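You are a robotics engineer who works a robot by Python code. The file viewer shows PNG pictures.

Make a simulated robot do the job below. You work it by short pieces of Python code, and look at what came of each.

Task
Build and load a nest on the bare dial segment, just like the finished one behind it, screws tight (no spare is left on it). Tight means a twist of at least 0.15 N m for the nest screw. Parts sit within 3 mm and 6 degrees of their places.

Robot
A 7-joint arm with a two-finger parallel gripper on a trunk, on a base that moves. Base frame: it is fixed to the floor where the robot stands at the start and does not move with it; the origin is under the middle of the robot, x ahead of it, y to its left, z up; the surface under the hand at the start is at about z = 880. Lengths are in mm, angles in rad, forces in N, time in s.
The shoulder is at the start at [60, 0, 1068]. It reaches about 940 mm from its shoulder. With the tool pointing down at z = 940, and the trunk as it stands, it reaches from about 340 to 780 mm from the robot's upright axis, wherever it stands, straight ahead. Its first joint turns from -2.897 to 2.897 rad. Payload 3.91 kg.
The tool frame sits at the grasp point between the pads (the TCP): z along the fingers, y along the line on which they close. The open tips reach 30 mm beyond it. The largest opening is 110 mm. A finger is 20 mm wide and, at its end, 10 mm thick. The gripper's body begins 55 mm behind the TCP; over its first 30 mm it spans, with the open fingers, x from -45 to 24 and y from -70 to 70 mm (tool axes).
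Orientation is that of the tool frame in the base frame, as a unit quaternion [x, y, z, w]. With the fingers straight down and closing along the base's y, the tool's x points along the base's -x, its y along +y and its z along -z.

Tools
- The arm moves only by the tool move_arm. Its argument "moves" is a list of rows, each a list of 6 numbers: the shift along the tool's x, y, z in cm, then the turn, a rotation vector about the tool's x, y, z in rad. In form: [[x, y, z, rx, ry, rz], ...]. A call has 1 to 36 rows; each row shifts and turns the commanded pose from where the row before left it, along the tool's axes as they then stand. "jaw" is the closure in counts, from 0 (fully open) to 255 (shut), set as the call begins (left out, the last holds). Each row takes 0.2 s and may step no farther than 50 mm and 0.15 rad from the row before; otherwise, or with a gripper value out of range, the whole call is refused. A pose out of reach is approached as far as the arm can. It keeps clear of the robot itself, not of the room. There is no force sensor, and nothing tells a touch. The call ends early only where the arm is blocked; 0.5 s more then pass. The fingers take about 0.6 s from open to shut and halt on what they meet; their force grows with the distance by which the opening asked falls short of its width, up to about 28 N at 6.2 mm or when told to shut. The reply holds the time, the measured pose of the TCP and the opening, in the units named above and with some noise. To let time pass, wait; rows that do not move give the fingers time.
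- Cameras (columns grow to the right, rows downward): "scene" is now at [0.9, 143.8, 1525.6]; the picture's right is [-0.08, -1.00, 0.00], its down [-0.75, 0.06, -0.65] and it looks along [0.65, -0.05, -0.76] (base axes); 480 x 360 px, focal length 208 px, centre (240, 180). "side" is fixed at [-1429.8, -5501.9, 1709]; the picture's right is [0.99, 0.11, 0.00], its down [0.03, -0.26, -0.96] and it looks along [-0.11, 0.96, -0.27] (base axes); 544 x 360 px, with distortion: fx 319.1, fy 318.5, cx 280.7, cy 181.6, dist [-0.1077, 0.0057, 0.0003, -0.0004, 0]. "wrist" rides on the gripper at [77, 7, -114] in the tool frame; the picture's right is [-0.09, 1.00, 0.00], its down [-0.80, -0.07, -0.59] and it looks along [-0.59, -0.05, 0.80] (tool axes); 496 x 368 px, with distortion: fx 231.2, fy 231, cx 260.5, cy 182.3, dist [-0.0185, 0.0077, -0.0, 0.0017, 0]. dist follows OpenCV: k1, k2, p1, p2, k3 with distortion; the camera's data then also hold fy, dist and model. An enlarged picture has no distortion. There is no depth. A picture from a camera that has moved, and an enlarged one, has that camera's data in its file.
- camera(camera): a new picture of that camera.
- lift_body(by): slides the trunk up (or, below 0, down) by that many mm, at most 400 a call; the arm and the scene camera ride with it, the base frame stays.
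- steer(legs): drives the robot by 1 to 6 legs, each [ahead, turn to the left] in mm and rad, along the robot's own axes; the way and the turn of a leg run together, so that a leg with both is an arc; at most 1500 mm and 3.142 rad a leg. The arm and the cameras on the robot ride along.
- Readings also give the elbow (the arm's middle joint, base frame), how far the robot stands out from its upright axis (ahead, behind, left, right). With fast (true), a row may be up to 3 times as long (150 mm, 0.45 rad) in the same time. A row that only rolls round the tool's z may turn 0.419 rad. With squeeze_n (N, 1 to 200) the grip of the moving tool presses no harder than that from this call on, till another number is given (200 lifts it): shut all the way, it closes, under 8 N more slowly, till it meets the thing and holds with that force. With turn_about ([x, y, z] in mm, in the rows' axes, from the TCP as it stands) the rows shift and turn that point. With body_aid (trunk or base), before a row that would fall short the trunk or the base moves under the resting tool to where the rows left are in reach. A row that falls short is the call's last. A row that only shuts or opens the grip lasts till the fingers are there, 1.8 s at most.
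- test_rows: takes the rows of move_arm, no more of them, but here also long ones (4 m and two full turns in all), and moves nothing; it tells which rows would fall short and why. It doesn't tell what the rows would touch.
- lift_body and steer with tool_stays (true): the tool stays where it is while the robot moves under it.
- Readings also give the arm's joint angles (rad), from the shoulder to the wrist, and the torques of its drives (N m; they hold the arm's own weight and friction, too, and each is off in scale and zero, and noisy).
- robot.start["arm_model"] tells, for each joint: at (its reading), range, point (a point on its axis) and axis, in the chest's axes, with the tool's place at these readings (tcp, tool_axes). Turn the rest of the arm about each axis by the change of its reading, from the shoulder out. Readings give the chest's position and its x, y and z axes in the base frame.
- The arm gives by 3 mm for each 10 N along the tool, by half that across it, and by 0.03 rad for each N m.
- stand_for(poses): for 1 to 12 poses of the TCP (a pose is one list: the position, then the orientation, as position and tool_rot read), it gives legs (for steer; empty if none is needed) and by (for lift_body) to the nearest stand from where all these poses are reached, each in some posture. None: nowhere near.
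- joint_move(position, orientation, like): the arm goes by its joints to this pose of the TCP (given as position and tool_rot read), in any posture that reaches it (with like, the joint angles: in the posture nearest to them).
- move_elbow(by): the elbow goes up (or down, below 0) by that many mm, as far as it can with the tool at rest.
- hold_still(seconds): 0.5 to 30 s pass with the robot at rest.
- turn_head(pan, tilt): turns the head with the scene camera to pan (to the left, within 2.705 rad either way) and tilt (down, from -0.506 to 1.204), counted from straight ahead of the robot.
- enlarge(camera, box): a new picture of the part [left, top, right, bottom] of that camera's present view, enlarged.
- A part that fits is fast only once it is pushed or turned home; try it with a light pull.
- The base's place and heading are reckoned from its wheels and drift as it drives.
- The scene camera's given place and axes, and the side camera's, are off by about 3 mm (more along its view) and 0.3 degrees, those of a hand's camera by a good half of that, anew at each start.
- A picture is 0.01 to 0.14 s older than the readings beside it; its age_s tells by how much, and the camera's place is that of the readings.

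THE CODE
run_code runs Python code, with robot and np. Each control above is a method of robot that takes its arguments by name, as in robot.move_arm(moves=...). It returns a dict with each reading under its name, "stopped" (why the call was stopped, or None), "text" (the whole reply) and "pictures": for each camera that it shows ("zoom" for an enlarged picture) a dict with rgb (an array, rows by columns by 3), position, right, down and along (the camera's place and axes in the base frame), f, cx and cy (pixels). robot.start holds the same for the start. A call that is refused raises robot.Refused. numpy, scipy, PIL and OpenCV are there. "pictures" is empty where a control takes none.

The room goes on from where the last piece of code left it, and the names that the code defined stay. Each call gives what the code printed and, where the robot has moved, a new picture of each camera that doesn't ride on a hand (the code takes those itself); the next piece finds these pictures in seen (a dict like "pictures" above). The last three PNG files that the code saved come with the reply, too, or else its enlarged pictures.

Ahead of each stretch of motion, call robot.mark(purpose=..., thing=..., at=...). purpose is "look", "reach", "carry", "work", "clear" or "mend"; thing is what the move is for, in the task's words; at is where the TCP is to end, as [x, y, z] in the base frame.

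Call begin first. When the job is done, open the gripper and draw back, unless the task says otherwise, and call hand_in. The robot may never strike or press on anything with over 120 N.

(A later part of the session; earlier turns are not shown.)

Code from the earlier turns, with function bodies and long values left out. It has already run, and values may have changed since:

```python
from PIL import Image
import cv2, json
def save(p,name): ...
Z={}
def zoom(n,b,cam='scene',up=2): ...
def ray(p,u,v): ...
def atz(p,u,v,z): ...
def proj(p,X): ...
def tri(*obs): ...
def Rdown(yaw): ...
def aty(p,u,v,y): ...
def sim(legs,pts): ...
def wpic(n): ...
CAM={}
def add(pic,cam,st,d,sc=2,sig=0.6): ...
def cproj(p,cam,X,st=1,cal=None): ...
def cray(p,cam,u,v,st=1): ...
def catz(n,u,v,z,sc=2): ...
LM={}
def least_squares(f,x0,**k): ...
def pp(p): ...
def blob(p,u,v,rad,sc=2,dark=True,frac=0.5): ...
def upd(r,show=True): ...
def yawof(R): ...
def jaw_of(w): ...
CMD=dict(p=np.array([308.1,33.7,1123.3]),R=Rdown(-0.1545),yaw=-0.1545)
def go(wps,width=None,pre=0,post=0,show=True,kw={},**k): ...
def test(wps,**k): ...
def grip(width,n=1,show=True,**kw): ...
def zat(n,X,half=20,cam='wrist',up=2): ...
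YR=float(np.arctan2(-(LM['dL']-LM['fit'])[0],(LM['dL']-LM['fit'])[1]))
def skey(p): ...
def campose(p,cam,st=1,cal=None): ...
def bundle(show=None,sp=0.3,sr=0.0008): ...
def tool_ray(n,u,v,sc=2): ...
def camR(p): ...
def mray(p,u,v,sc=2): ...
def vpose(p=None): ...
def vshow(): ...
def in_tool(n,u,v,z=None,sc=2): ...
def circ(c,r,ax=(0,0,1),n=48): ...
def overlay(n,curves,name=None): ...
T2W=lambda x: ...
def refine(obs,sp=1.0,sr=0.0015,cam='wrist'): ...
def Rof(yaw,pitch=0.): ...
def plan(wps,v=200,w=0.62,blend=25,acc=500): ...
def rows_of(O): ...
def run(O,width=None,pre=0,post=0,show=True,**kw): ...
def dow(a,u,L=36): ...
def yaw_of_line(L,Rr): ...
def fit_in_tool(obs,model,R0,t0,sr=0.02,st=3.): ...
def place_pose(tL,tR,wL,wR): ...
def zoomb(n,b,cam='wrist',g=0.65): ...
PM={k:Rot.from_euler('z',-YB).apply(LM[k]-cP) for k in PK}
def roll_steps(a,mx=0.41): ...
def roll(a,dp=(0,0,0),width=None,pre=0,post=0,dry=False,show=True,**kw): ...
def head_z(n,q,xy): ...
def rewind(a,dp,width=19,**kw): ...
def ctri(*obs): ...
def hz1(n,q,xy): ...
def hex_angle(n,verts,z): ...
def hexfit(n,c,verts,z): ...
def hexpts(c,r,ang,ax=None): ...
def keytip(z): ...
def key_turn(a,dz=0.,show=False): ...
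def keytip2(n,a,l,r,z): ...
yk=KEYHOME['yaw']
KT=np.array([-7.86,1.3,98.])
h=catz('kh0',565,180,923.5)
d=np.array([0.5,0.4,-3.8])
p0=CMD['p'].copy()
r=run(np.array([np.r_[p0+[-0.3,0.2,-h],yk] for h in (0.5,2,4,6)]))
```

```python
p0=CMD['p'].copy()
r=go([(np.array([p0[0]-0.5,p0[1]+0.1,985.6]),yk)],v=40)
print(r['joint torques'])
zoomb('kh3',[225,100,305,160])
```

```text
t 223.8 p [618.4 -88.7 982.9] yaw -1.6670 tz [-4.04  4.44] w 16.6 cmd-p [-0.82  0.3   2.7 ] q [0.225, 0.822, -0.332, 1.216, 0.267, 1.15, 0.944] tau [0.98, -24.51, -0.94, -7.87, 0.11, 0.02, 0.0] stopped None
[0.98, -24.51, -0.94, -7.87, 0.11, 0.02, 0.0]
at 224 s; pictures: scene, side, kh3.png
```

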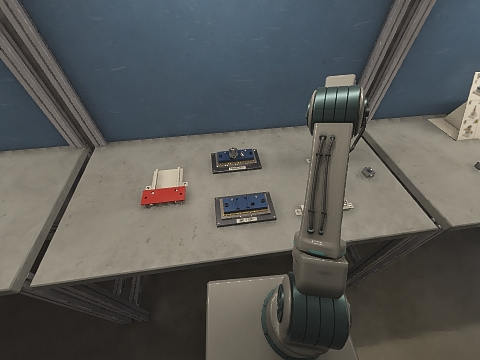

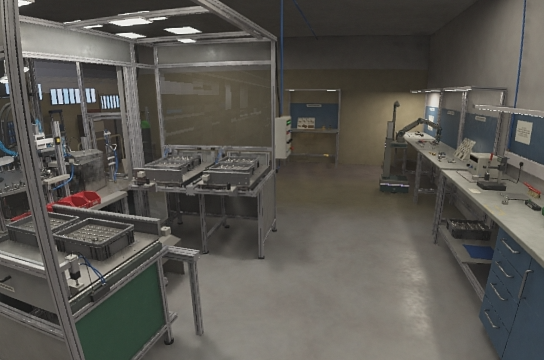

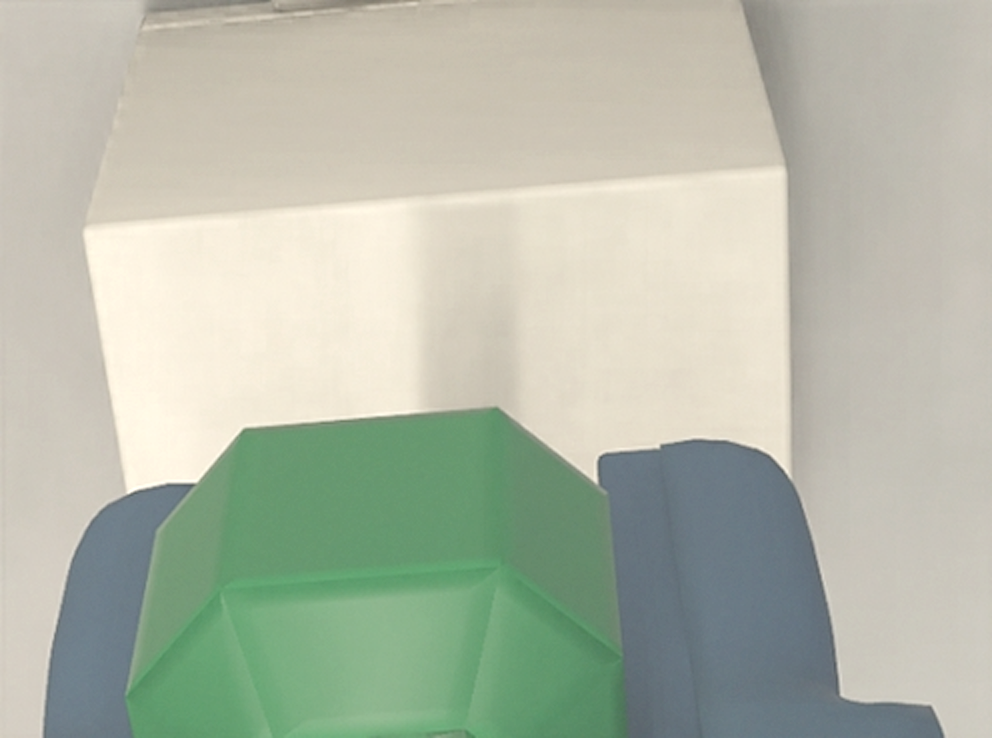

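```python
zoomb('fit_a',[0,115,90,182]) if False else None
B=[catz('kh0c',*q,897.4) for q in ((160,238),(222,261),(253,310))]
T=[catz('kh0c',*q,905.5) for q in ((125,257),(188,278),(221,329),(194,356))]
for b in B+T:
    d=b[:2]-LM['fit'][:2];print(b,np.linalg.norm(d),np.degrees(np.arctan2(d[1],d[0])))
print([k for k in Z if 'fin' in k or 'fit' in k or 'body' in k])
print({k:v for k,v in LM.items() if k.startswith('f') or k.startswith('n') or k.startswith('g')})
print(PM)
```

```text
[371.17 -63.22 897.4 ] 9.42016193771526 88.4098113384173
[378.95 -69.06 897.4 ] 8.801548123527555 23.935525333027154
[377.66 -78.52 897.4 ] 8.956713740852338 -41.09308196043051
[371.34 -63.51 905.5 ] 9.138558337915114 87.26182335824512
[379.29 -68.93 905.5 ] 9.168447246035548 23.859673634563165
[377.92 -78.59 905.5 ] 9.196039222750972 -40.31662580324846
[369.17 -82.41 905.5 ] 9.924932484618779 -100.076952331364
['fin', 'fin2', 'w_body', 's1_fin']
{'fit': array([370.91, -72.64, 915.78]), 'gBL': array([495.64, 363.79, 905.73]), 'gBR': array([479.14, 192.24, 905.73]), 'gFL': array([412.19, 371.69, 905.71]), 'gFR': array([395.49, 200.52, 905.68]), 'fbBL': array([712.18, 283.17, 948.17]), 'fbBR': array([708.74, 249.34, 948.17]), 'fbFL': array([678.83, 286.53, 948.17]), 'fbFR': array([675.28, 252.36, 948.17]), 'fdL': array([716.94, 298.06, 928.62]), 'fdR': array([708.49, 212.07, 928.62]), 'ffit': array([681.45, 232.05, 944.36]), 'fgFL': array([661.12, 347.6 , 905.72]), 'fhFL': array([669.99, 339.59, 909.43]), 'fhFR': array([655.03, 182.13, 909.43]), 'fins': array([693.42, 267.99, 963.52]), 'fpBL': array([730.89, 330.73, 924.89]), 'fpBR': array([716.19, 179.38, 924.89]), 'fpFL': array([675.51, 336.  , 924.89]), 'fpFLb': array([675.49, 335.97, 909.44]), 'fpFR': array([660.36, 184.64, 924.89]), 'fpFRb':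 array([660.6 , 184.64, 909.44]), 'fsL': array([698.38, 322.01, 932.63]), 'fsR': array([686.3 , 194.24, 932.63]), 'nBL': array([479.89, 355.13, 925.93]), 'nBR': array([466.03, 203.75, 925.89]), 'nF': array([433.05, 255.92, 925.91]), 'nFL': array([424.57, 360.03, 925.91]), 'nFR': array([411.01, 208.88, 925.91]), 'nSL': array([447.23, 346.16, 925.92]), 'nSR': array([435.4 , 218.36, 925.93])}
{'pFL': array([75.88, 27.91,  0.01]), 'pFR': array([-75.88,  27.93,  -0.01]), 'pBL': array([ 75.94, -27.91,   0.01]), 'pBR': array([-75.94, -27.93,  -0.  ]), 'pSL': array([64.01,  3.99,  0.  ]), 'pSR': array([-64.11,   4.01,   0.01]), 'pDR': array([-44.05, -16.98,   0.01]), 'pDL': array([ 42.26, -17.07,   0.01]), 'pF': array([-27.15,   9.96,   0.01]), 'kRB': array([-12.81, -20.83,   7.74]), 'kRF': array([-12.73,  24.79,   7.75]), 'kLB': array([ 33.01, -20.86,   7.75]), 'kLF': array([32.8 , 25.  ,  7.76])}
at 224 s; pictures: none, as the robot has not moved
```

```python
def showz(n,g=0.65):
    im=cv2.resize(np.asarray(Z[n]['rgb']).astype(np.uint8),None,fx=2,fy=2,interpolation=cv2.INTER_CUBIC).astype(float)
    im=255*np.clip(im/np.percentile(im,99.5),0,1)**g;Image.fromarray(im.astype(np.uint8)).save(n+'_s.png')
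for n in ('fin2','s1_fin','w_body'): showz(n);print(n,CAM.get(n),Z[n]['position'])
```

```text
fin2 ('scene', 0) [   0.9  143.8 1525.6]
s1_fin ('scene', 1) [  48.8  398.4 1525.6]
w_body None [ 239.3 -168.7 1237.9]
at 224 s; pictures: fin2_s.png, s1_fin_s.png, w_body_s.png
```

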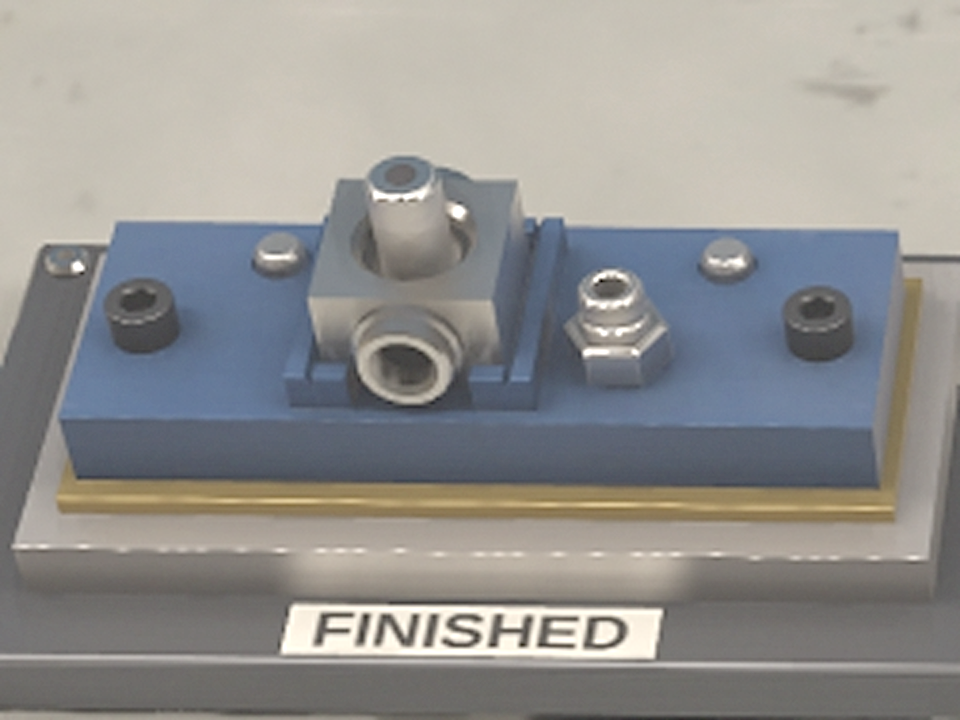

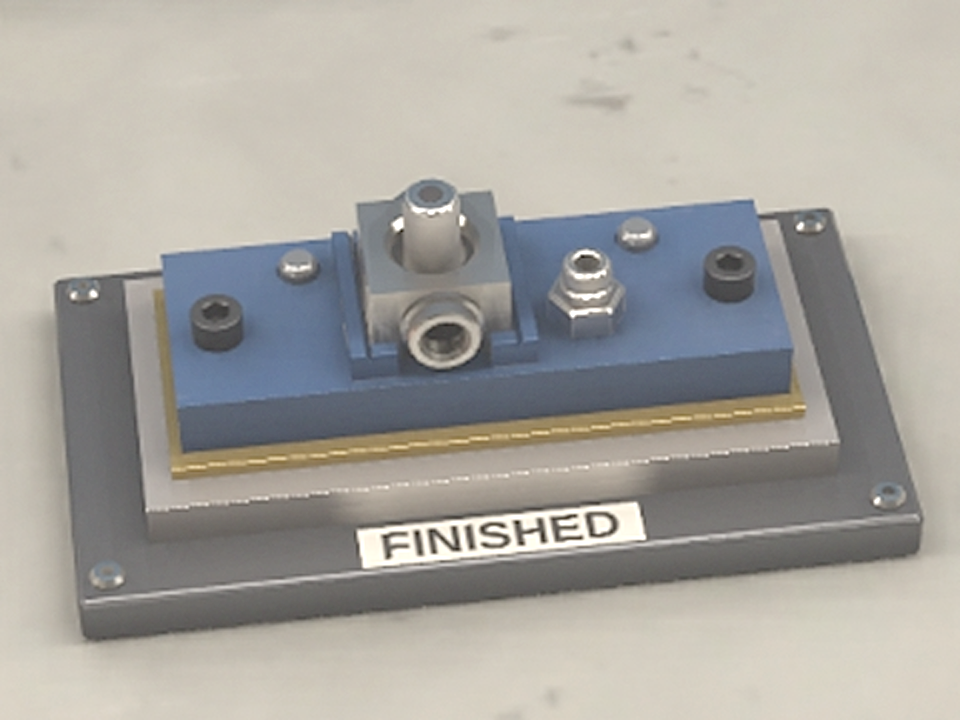

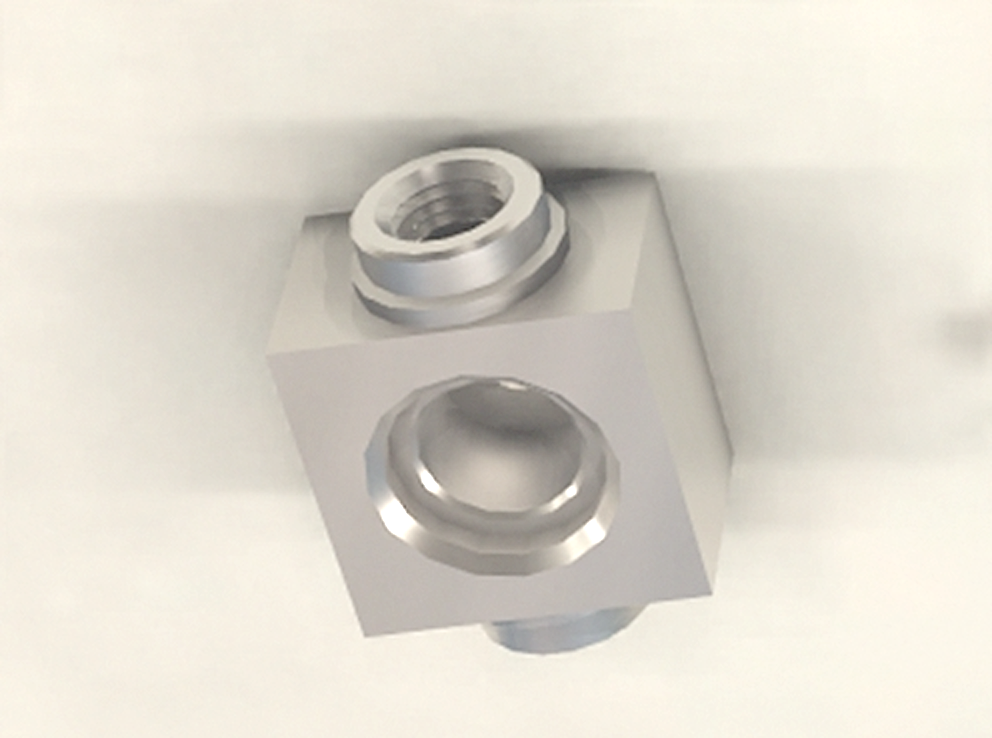

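```python
p0=CMD['p'].copy()
robot.mark(purpose='clear',thing='hex key',at=[float(p0[0]),float(p0[1]),1060.])
grip(36,2,show=False)
r=go([(np.r_[p0[:2],1056],yk)],v=140)
YF=YR-np.pi/2
cF=np.array([370.9-1.8,-72.6-0.0,956.])
robot.mark(purpose='reach',thing='fitting',at=[369.1,-72.6,929.5])
wps=[(np.array([560,-85,1062.]),yk),(cF+[0,0,30],YF),(cF,YF)]
r=go(wps,post=1)
wpic('f0w');zoomb('f0',[215,105,305,172]);V,Rt=vshow()
```

```text
t 225.8 p [ 617.6  -87.3 1054.1] yaw -1.6670 tz [-4.04  4.44] w 35.2 cmd-p [-0.02 -1.1   1.9 ] q [0.225, 0.757, -0.346, 1.126, 0.246, 1.302, 0.962] tau [0.37, -24.33, -1.08, -8.97, 0.1, 0.11, 0.08] stopped None
t 228.2 p [370.  -73.4 952.6] yaw -1.6670 tz [-4.04  4.44] w 35.2 cmd-p [-0.9  0.8  3.4] q [0.36, 0.412, -0.393, 2.066, 0.239, 0.712, 0.607] tau [-0.21, -16.75, -0.71, -6.13, 0.09, 0.02, 0.08] stopped None
V [373.07 -73.43 953.39] tip [373.05 -73.25 923.39] yaw -1.6663 tz [-0.57  6.18] V-cmd [ 3.97 -0.83 -2.61] V-read [ 3.07 -0.03  0.79]
at 228 s; pictures: scene, side, f0w.png, f0.png
```

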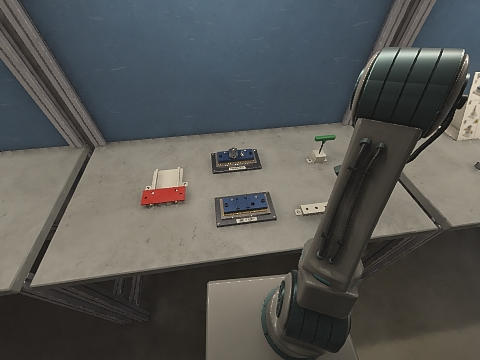

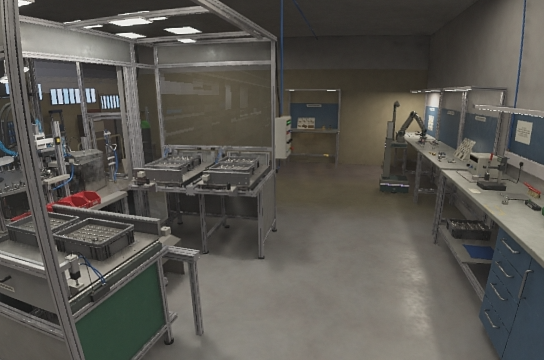

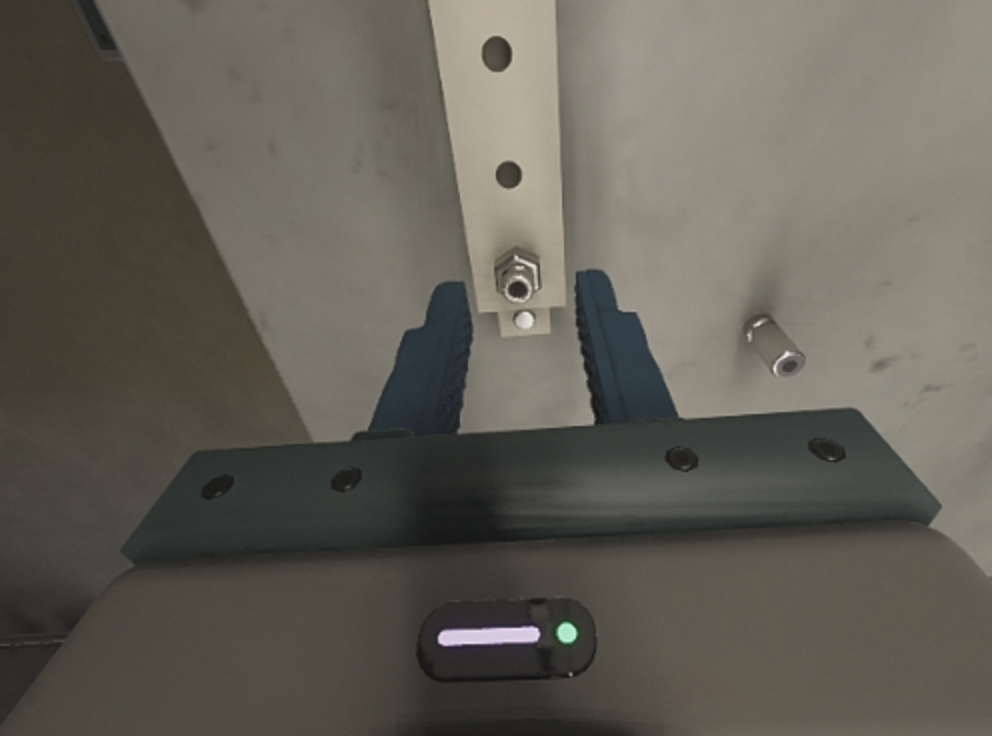

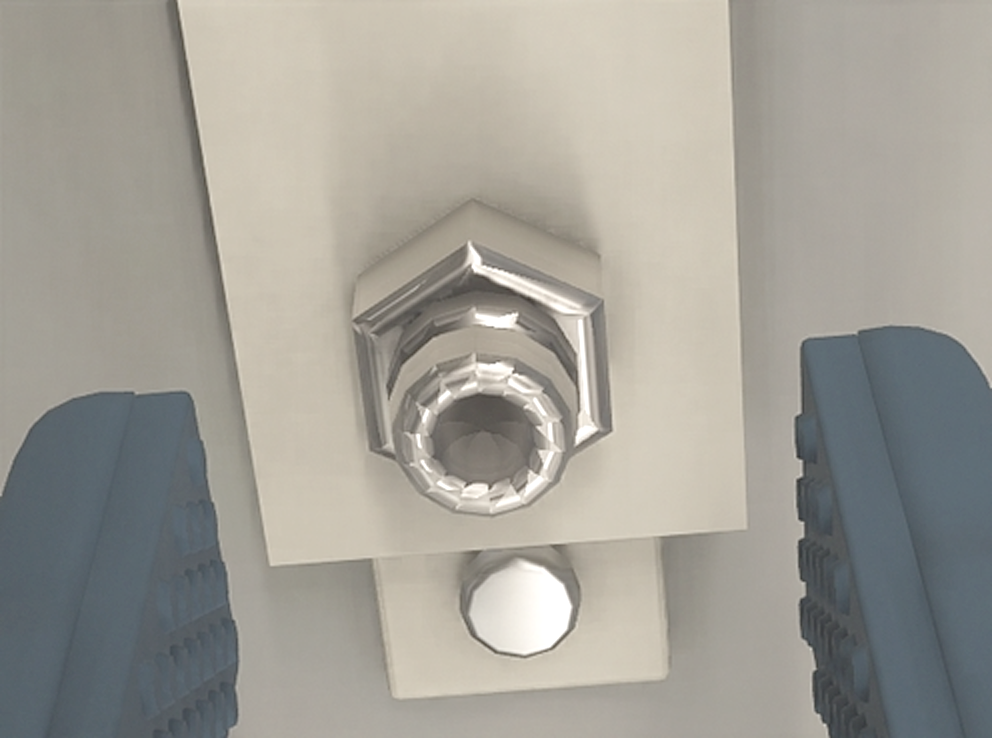

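```python
for k in ('fit','rFR','rBR','rivR'): print(k,cproj(Z['f0'],'wrist',LM[k])*2)
zoomb('f0i',[350,140,430,200]);print(cproj(Z['f0i'],'wrist',LM['ins'])*2)
print([k for k in LM])
```

```text
fit [474.97 447.88]
rFR [264.72 570.75]
rBR [740.59 535.05]
rivR [509.12 615.68]
[543.03 535.17]
['dL', 'dR', 'fit', 'gBL', 'gBR', 'gFL', 'gFR', 'hDL', 'hDR', 'hSL', 'hSR', 'ins', 'rBL', 'rBR', 'rFL', 'rFR', 'rivL', 'rivR', 's1', 's2', 'fbBL', 'fbBR', 'fbFL', 'fbFR', 'fdL', 'fdR', 'ffit', 'fgFL', 'fhFL', 'fhFR', 'fins', 'fpBL', 'fpBR', 'fpFL', 'fpFLb', 'fpFR', 'fpFRb', 'fsL', 'fsR', 'mBL', 'mBR', 'mDL', 'mDR', 'mFL', 'mFR', 'mSL', 'mSR', 'pBL', 'pBLb', 'pBR', 'pBRb', 'pDR', 'pF', 'pFL', 'pFR', 'pSL', 'pSR', 'DRtop', 'lF', 'lN', 'kLB', 'kLF', 'kRB', 'kRF', 'pDL', 'nBL', 'nBR', 'nF', 'nFL', 'nFR', 'nSL', 'nSR', 'kyL', 'kyR', 'hoBL', 'hoBR', 'hoFL', 'hoFR', 'hoRiv', 'HL', 'HR']
at 228 s; pictures: f0i.png
```

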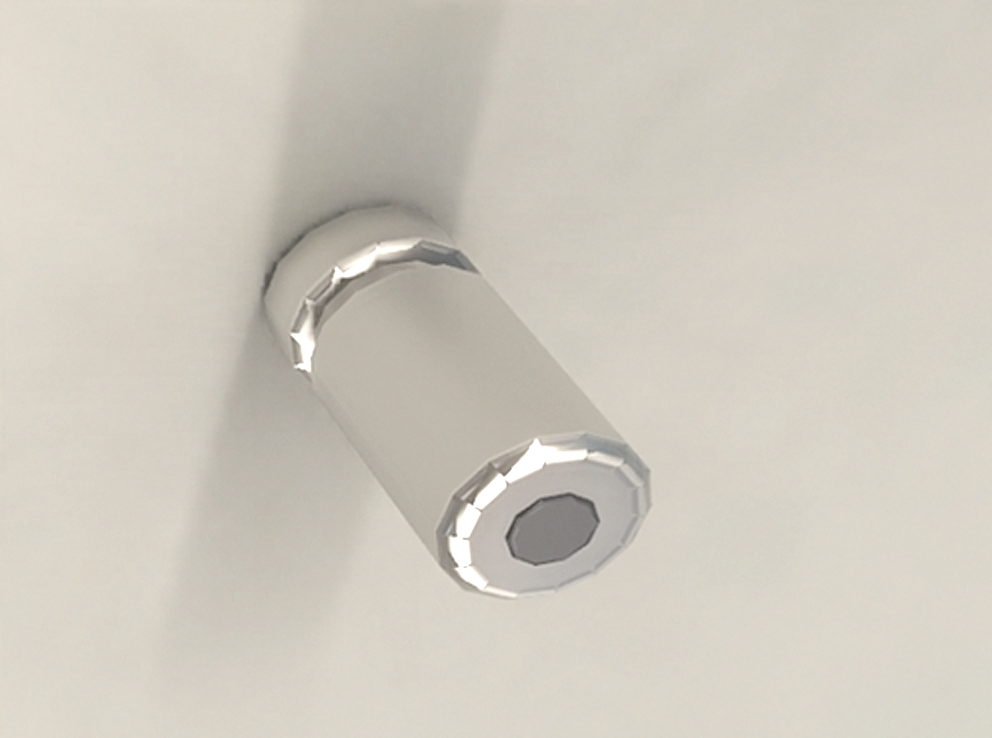

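```python
refine({'f0':{'rFR':(270,566),'rBR':(747,529),'rivR':(520,606),'fit':(482,440)},'f0i':{'ins':(553,529)}},sp=1.2,sr=0.003)
V,Rt=vshow()
B=[catz('f0',*q,897.45) for q in ((357,275),(474,198),(600,256))]
for z in (904.5,905,905.5,906):
    T=np.array([catz('f0',*q,z) for q in ((353,322),(472,241),(604,299),(612,431),(370,450))]);print(z,T[:3,:2]-np.array(B)[:,:2])
T=np.array([catz('f0',*q,904.5) for q in ((353,322),(472,241),(604,299),(612,431),(370,450))])
cen=(T[0]+T[3]+T[2]+T[4])/4;print(cen,catz('f0',482,440,915.8))
for t in T: d=t-cen;print(np.linalg.norm(d),np.degrees(np.arctan2(d[1],d[0]))%60)
```

```text
refine [ 0.07  0.12 -0.06] [-2.1  -3.12 -0.77] res [ 1.  -1.1  0.4 -0.4 -1.8  1.4  0.1  0.3  0.1 -0.2]
V [372.67 -73.66 953.67] tip [372.55 -73.52 923.67] yaw -1.6676 tz [-3.88  4.66] V-cmd [ 3.57 -1.06 -2.33] V-read [ 2.67 -0.26  1.07]
904.5 [[ 0.   -0.37]
 [-0.08 -0.18]
 [ 0.06 -0.11]]
905 [[ 0.08 -0.15]
 [-0.03  0.02]
 [ 0.08  0.11]]
905.5 [[0.15 0.06]
 [0.02 0.23]
 [0.11 0.33]]
906 [[0.23 0.28]
 [0.06 0.43]
 [0.13 0.55]]
[370.79 -73.46 904.5 ] [370.91 -72.58 915.8 ]
9.803143782602913 25.06472809563988
9.883355510936655 23.94561814668009
9.932543843967727 24.608951344436132
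9.812768671576368 24.47171896392416
9.849787891698783 24.2638768668061
at 228 s; pictures: none, as the robot has not moved
```

```python
cG=np.array([367.9,-72.3,931.4])
r=go([(cG+[0,0,12],YF),(cG,YF)],width=27,v=60,post=1)
zoomb('f1',[215,105,305,172]);V,Rt=vshow()
print(catz('f1',496,369,915.8),cproj(Z['f1'],'wrist',LM['fit'])*2)
```

```text
t 229.2 p [369.3 -72.4 929.6] yaw -1.6670 tz [-4.04  4.44] w 27.4 cmd-p [-1.4  0.1  1.8] q [0.38, 0.456, -0.372, 2.086, 0.271, 0.651, 0.578] tau [0.65, -16.73, -0.25, -5.98, 0.21, -0.06, -0.03] stopped None
V [370.98 -73.69 930.23] tip [370.97 -73.53 900.23] yaw -1.6669 tz [-0.16  5.55] V-cmd [ 3.08 -1.39 -1.17] V-read [ 1.68 -1.29  0.63]
[373.31 -56.95 915.8 ] [505.62 622.07]
at 229 s; pictures: scene, side, f1.png
```

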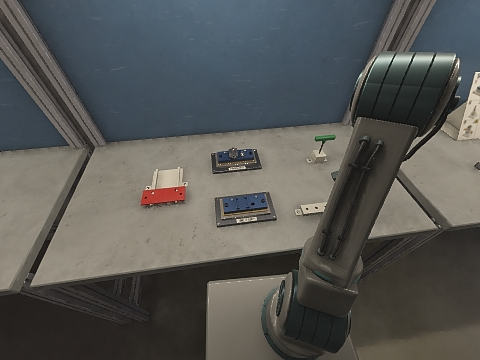

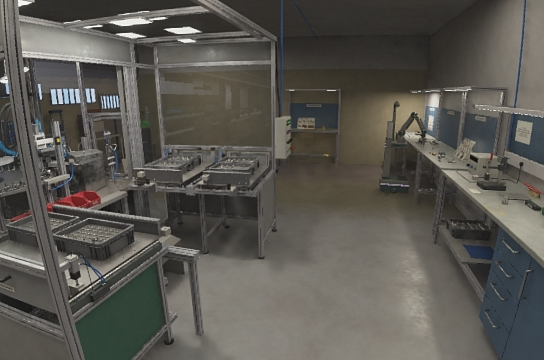

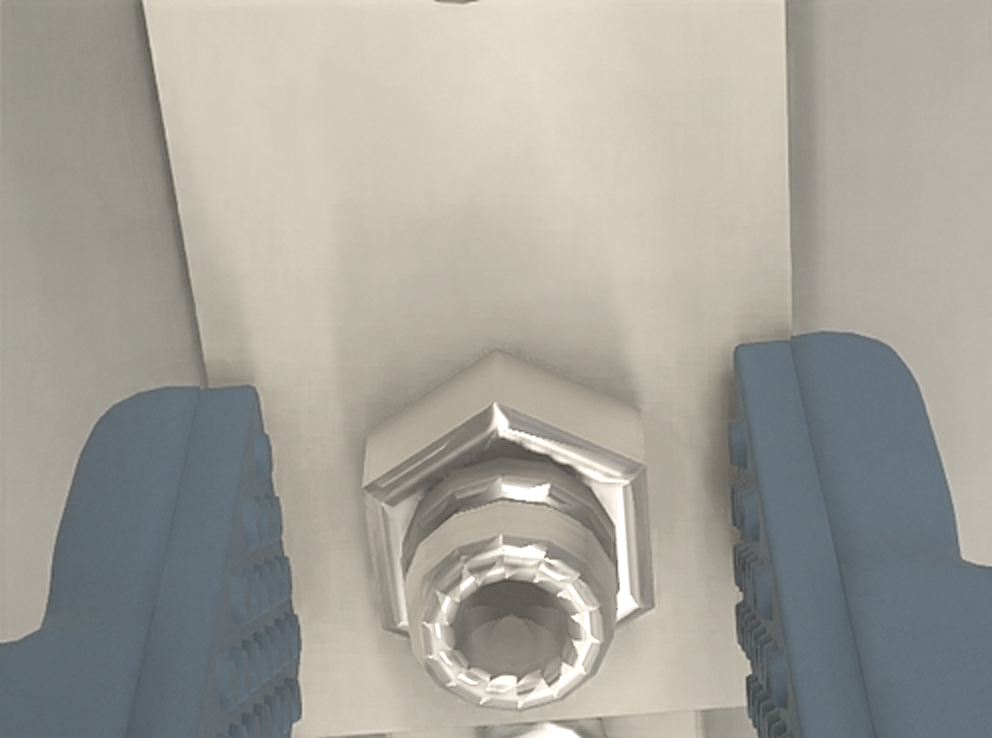

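```python
r=grip(0,1,squeeze_n=18)
zoomb('f2',[215,105,305,172])
print(r['width'])
if 14<r['width']<18.5:
    robot.mark(purpose='carry',thing='fitting into the nest plate',at=[431.,256.,959.])
    p0=CMD['p'].copy()
    r=go([(p0+[0,0,22],YF)],v=35)
    zoomb('f3',[215,105,305,172]);V,Rt=vshow()
```

```text
t 230.3 p [369.6 -72.8 929.2] yaw -1.6670 tz [-4.04  4.44] w 16.4 cmd-p [-1.7  0.5  2.2] q [0.38, 0.457, -0.372, 2.084, 0.271, 0.651, 0.578] tau [0.28, -16.38, -0.58, -5.91, 0.11, 0.0, 0.04] stopped None
16.4
t 231.5 p [368.5 -72.6 951.1] yaw -1.6670 tz [-4.04  4.44] w 16.4 cmd-p [-0.6  0.3  2.3] q [0.361, 0.414, -0.393, 2.073, 0.243, 0.703, 0.602] tau [0.07, -16.57, -0.88, -6.77, 0.02, 0.14, 0.03] stopped None
V [368.25 -72.74 950.8 ] tip [368.14 -72.53 920.8 ] yaw -1.6684 tz [-3.74  6.74] V-cmd [ 0.35 -0.44 -2.6 ] V-read [-0.25 -0.14 -0.3 ]
at 232 s; pictures: scene, side, f2.png, f3.png
```

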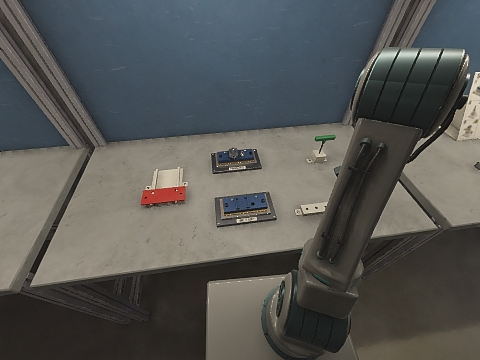

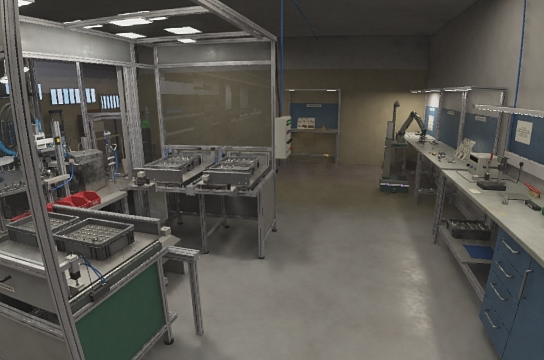

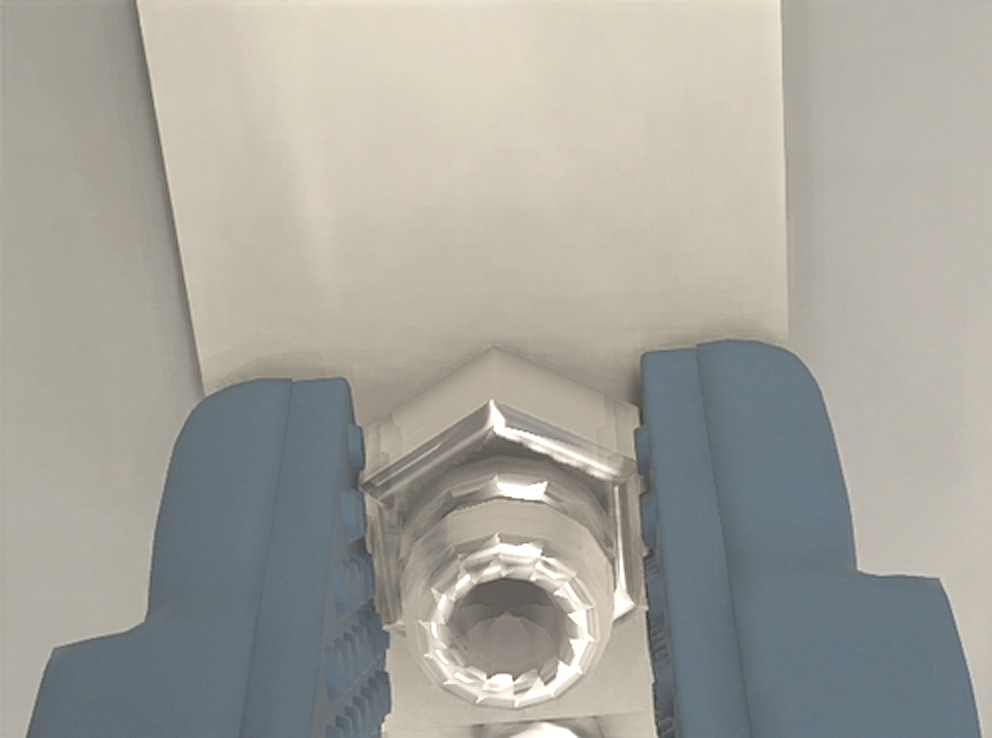

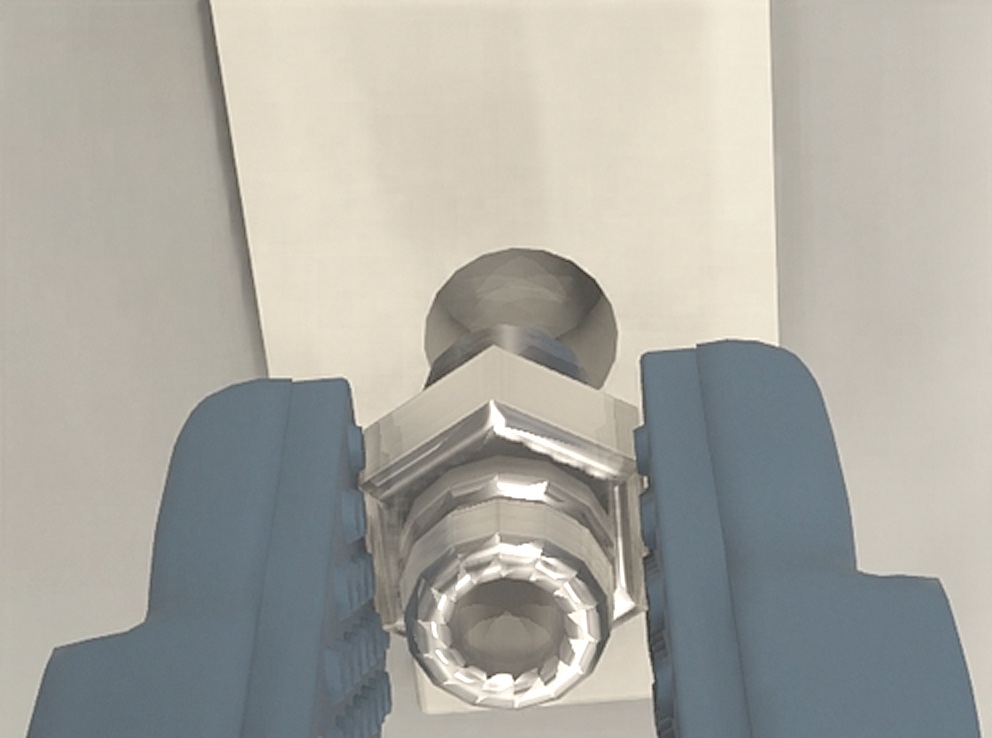

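```python
zoomb('f3z',[245,128,277,152],g=0.5)
hb=32.5
Bt=np.array([in_tool('f3',*q,hb) for q in ((365,425),(495,345),(637,408))]);print(Bt)
Tt=np.array([in_tool('f3',*q,hb-7.7) for q in ((360,481),(493,401),(643,462),(385,628))]);print(Tt)
print(in_tool('f3',510,626,hb-18.4))
for L in (8,9,10,11,12): print(L,in_tool('f3',505,324,hb+L))
zoomb('f3s',[300,195,360,240],'scene')
```

```text
[[ 5.18 -8.59 32.5 ]
 [ 9.85  0.   32.5 ]
 [ 4.83  8.43 32.5 ]]
[[ 5.34 -8.54 24.8 ]
 [ 9.89 -0.1  24.8 ]
 [ 5.1   8.47 24.8 ]
 [-5.03 -8.24 24.8 ]]
[ 0.9   0.09 14.1 ]
8 [ 7.53  0.42 40.5 ]
9 [ 7.07  0.38 41.5 ]
10 [ 6.62  0.34 42.5 ]
11 [ 6.16  0.31 43.5 ]
12 [ 5.7   0.27 44.5 ]
at 232 s; pictures: f3z.png, f3s.png
```

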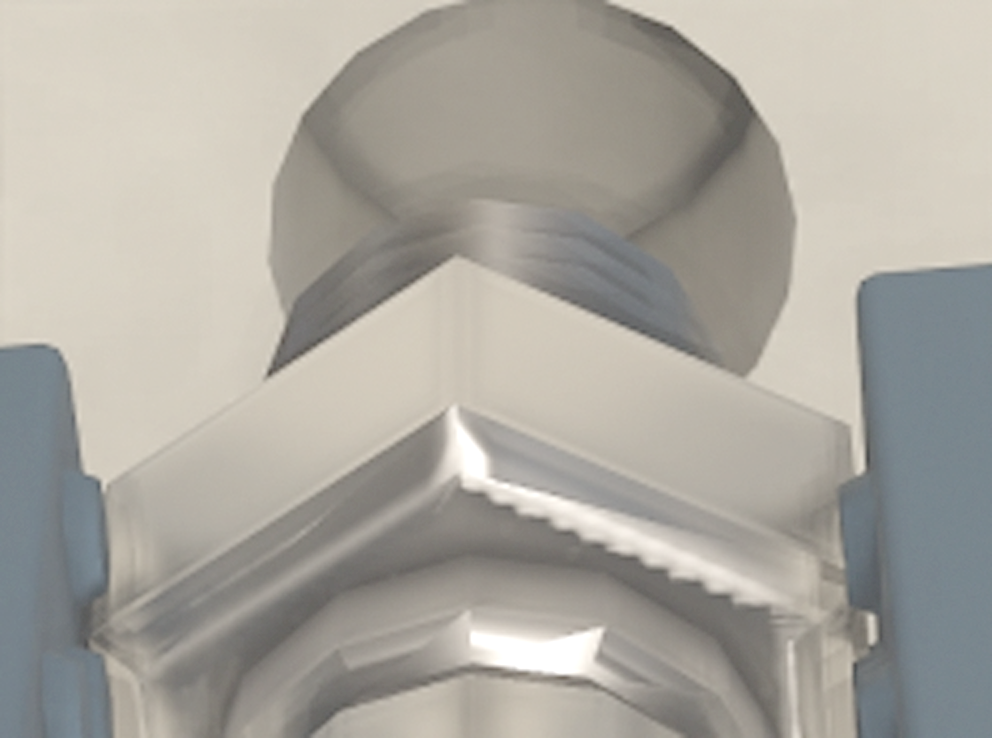

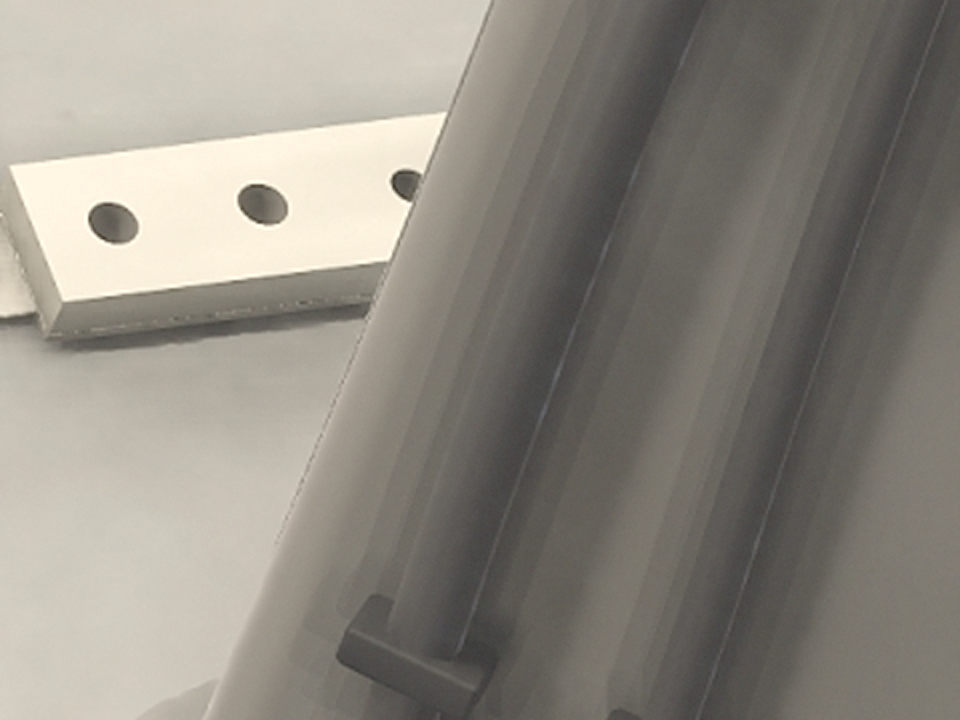

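```python
FT=np.array([0.15,0.05,42.8])
p0=CMD['p'].copy()
cH=np.array([433.05,255.9,925.9+5+42.8])-Rof(YF).apply([FT[0],FT[1],0])-[2,0.3,-1]
wps=[(np.r_[p0[:2]+[3,15],995],YF),(np.r_[cH[:2]+[0,-12],998],YF),(cH+[0,0,10],YF),(cH,YF)]
r=go(wps,v=220,post=1)
wpic('f4w');zoomb('f4',[215,90,305,157]);V,Rt=vshow()
```

```text
t 234.1 p [430.8 255.5 975.2] yaw -1.6670 tz [0.14 2.83] w 16.4 cmd-p [ 0.19 -0.04 -0.5 ] q [-0.33, 0.176, -0.166, 2.314, 0.051, 0.654, 1.641] tau [1.04, -11.12, 0.66, -5.86, 0.17, -0.07, -0.03] stopped None
V [431.28 254.73 974.26] tip [431.27 254.77 944.26] yaw -1.6677 tz [-0.4   1.29] V-cmd [ 0.3  -0.72 -0.44] V-read [ 0.48 -0.77 -0.94]
at 234 s; pictures: scene, side, f4w.png, f4.png
```

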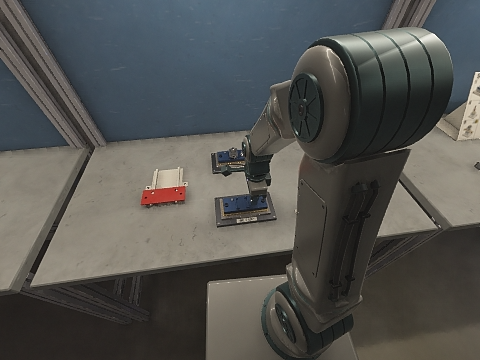

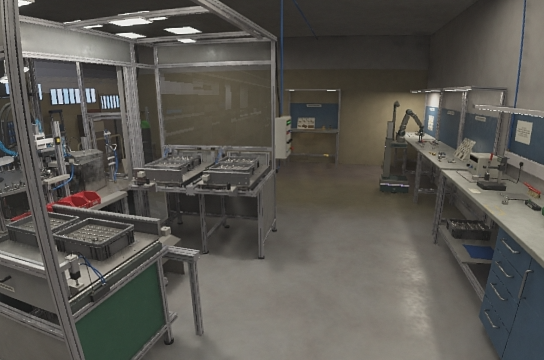

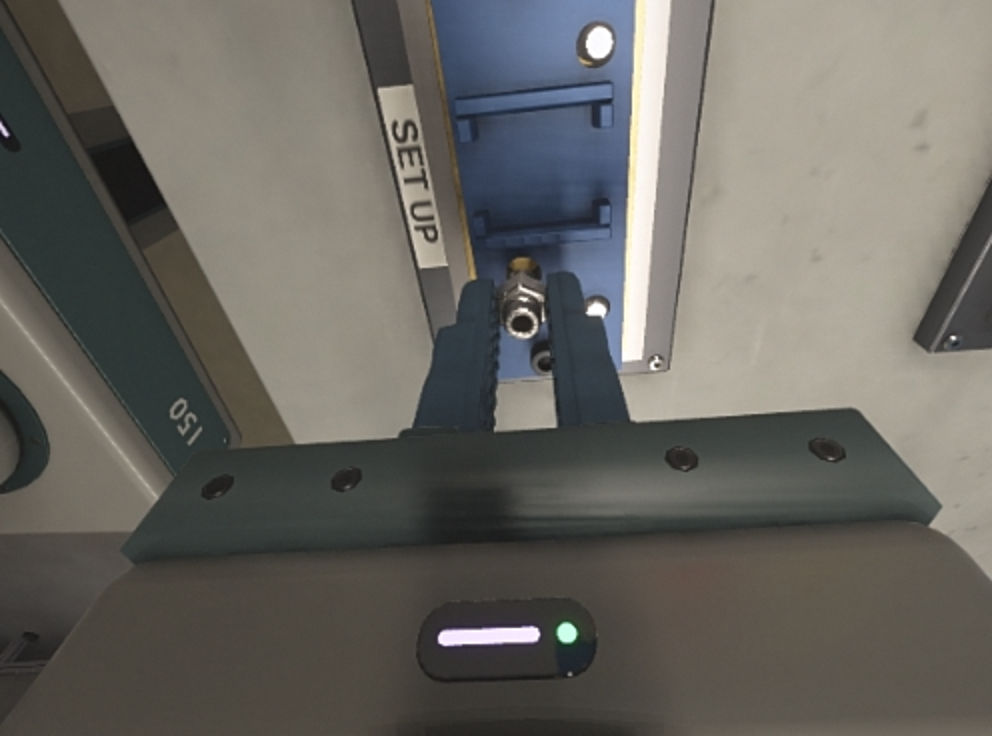

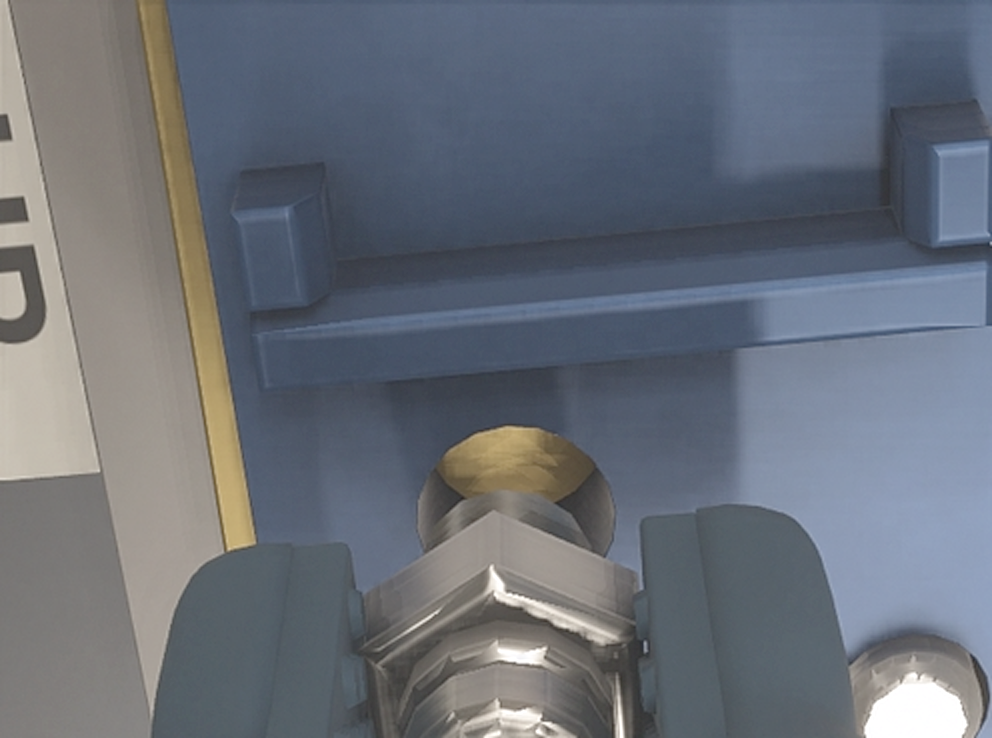

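```python
# plate frame -> world for the mounted plate
src=np.array([PM[k] for k in ('pFL','pFR','pBL','pBR','pSL','pSR','pF')]);dst=np.array([LM[k] for k in ('nFL','nFR','nBL','nBR','nSL','nSR','nF')])
A=src[:,:2]-src[:,:2].mean(0);Bm=dst[:,:2]-dst[:,:2].mean(0)
U,S,Wt=np.linalg.svd(A.T@Bm);M2=(U@Wt).T;print(M2,np.linalg.det(M2))
def PW(q): q=np.array(q,float);return np.r_[M2@(q[:2]-src[:,:2].mean(0))+dst[:,:2].mean(0),925.92+q[2]]
print([ (PW(s)-d).round(2) for s,d in zip(src,dst)])
for k in ('kRB','kRF','kLB','kLF','pDL','pDR'): LM['N'+k]=PW(PM[k])
zoomb('f4b',[215,5,325,87])
for n in ('f4','f4b'):
    for k in ('NkRB','NkRF','NkLB','NkLF','NpDL','NpDR','nF'): print(n,k,LM[k],cproj(Z[n],'wrist',LM[k])*2)
overlay('f4',[circ(LM['nF'],6.8)])
```

```text
[[ 0.09 -1.  ]
 [ 1.    0.09]] 0.9999999999999996
[array([-0.12,  0.04,  0.01]), array([-0.35,  0.04, -0.  ]), array([ 0.15, -0.07, -0.  ]), array([0.26, 0.05, 0.03]), array([-0.03, -0.09,  0.  ]), array([0.16, 0.12, 0.01]), array([-0.07, -0.09,  0.02])]
f4 NkRB [464.95 267.32 933.66] [1006.01  322.76]
f4 NkRF [419.52 271.53 933.67] [276.29 388.45]
f4 NkLB [469.13 312.94 933.67] [1026.22 -538.38]
f4 NkLF [423.44 316.9  933.68] [ 143.79 -436.27]
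f4 NpDL [466.2  322.5  925.93] [ 932.25 -753.23]
f4 NpDR [458.28 236.55 925.93] [925.1  707.24]
f4 nF [433.05 255.92 925.91] [531.11 522.7 ]
f4b NkRB [464.95 267.32 933.66] [ 820.38 1023.99]
f4b NkRF [419.52 271.53 933.67] [ 230.97 1077.05]
f4b NkLB [469.13 312.94 933.67] [836.7  328.43]
f4b NkLF [423.44 316.9  933.68] [123.94 410.91]
f4b NpDL [466.2  322.5  925.93] [760.8  154.89]
f4b NpDR [458.28 236.55 925.93] [ 755.02 1334.54]
f4b nF [433.05 255.92 925.91] [ 436.79 1185.49]
at 234 s; pictures: f4b.png, f4_o.png
```

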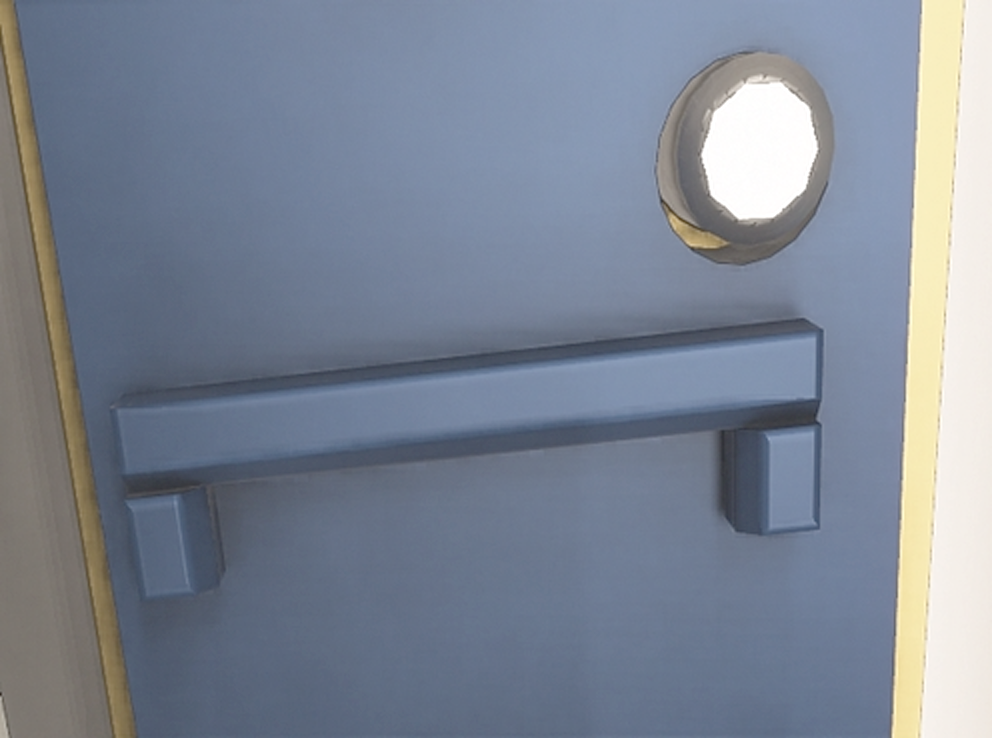

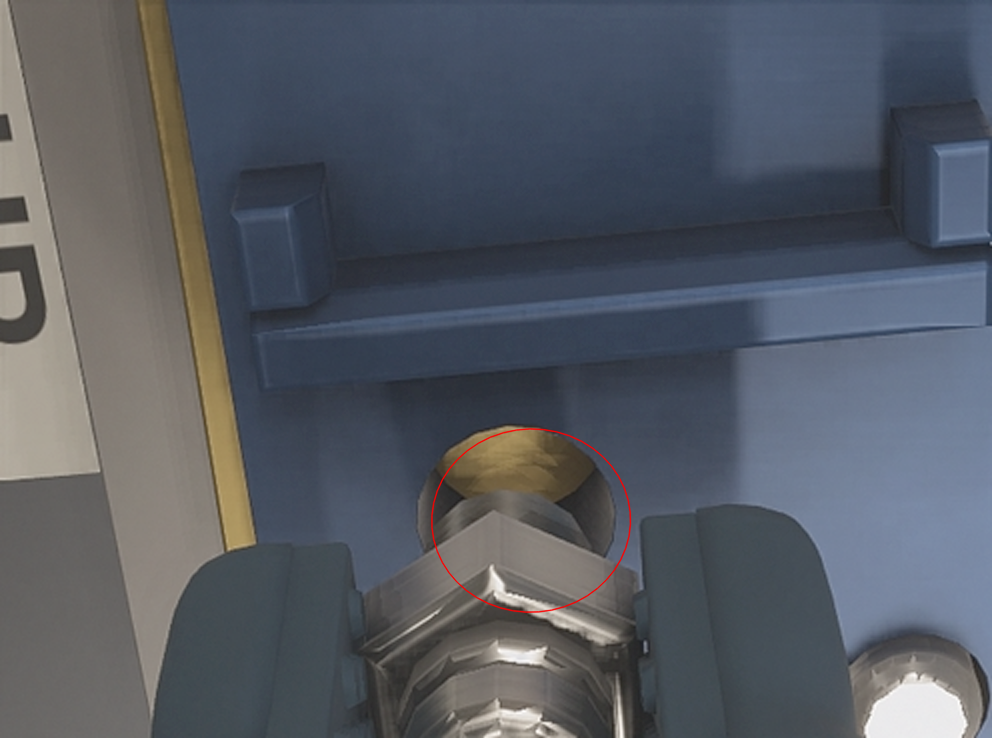

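```python
refine({'f4':{'nF':(516,519),'NkRF':(262,388),'NkRB':(987,324)},'f4b':{'NkLB':(822,329),'NkLF':(113,407),'NpDL':(745,157)}},sp=1.2,sr=0.003)
V,Rt=vshow();tip=T2W(FT);h=catz('f4',516,519,925.9);print(tip,h,h-tip)
```

```text
refine [ 0.64  0.45 -0.32] [ 1.34  2.78 -2.  ] res [-0.2  0.8 -0.6 -1.2  0.8 -1.  -0.1  0.4 -0.7  1.2  0.8 -0.1]
V [432.27 254.53 974.68] tip [432.3  254.6  944.68] yaw -1.6645 tz [0.88 2.42] V-cmd [ 1.29 -0.93 -0.02] V-read [ 1.47 -0.97 -0.52]
[432.37 254.77 931.88] [433.1  256.03 925.9 ] [ 0.73  1.26 -5.98]
at 234 s; pictures: none, as the robot has not moved
```

```python
p0=CMD['p'].copy();d=np.array([0.73,1.2,-4.8])
r=run(np.array([np.r_[p0+d*[1,1,0.5],YF],np.r_[p0+d,YF]]),post=1)
zoomb('f5',[215,90,305,157]);zoomb('f5z',[240,122,280,152]);V,Rt=vshow()
```

```text
t 234.8 p [430.9 255.9 969.1] yaw -1.6670 tz [0.14 2.83] w 16.4 cmd-p [0.82 0.76 0.8 ] q [-0.33, 0.192, -0.162, 2.316, 0.054, 0.637, 1.639] tau [-0.26, -12.67, 0.36, -5.8, 0.13, -0.09, 0.06] stopped None
V [431.53 255.18 969.39] tip [431.53 255.2  939.39] yaw -1.6681 tz [0.24 0.76] V-cmd [-0.19 -1.48 -0.51] V-read [ 0.63 -0.72  0.29]
at 235 s; pictures: scene, side, f5.png, f5z.png
```

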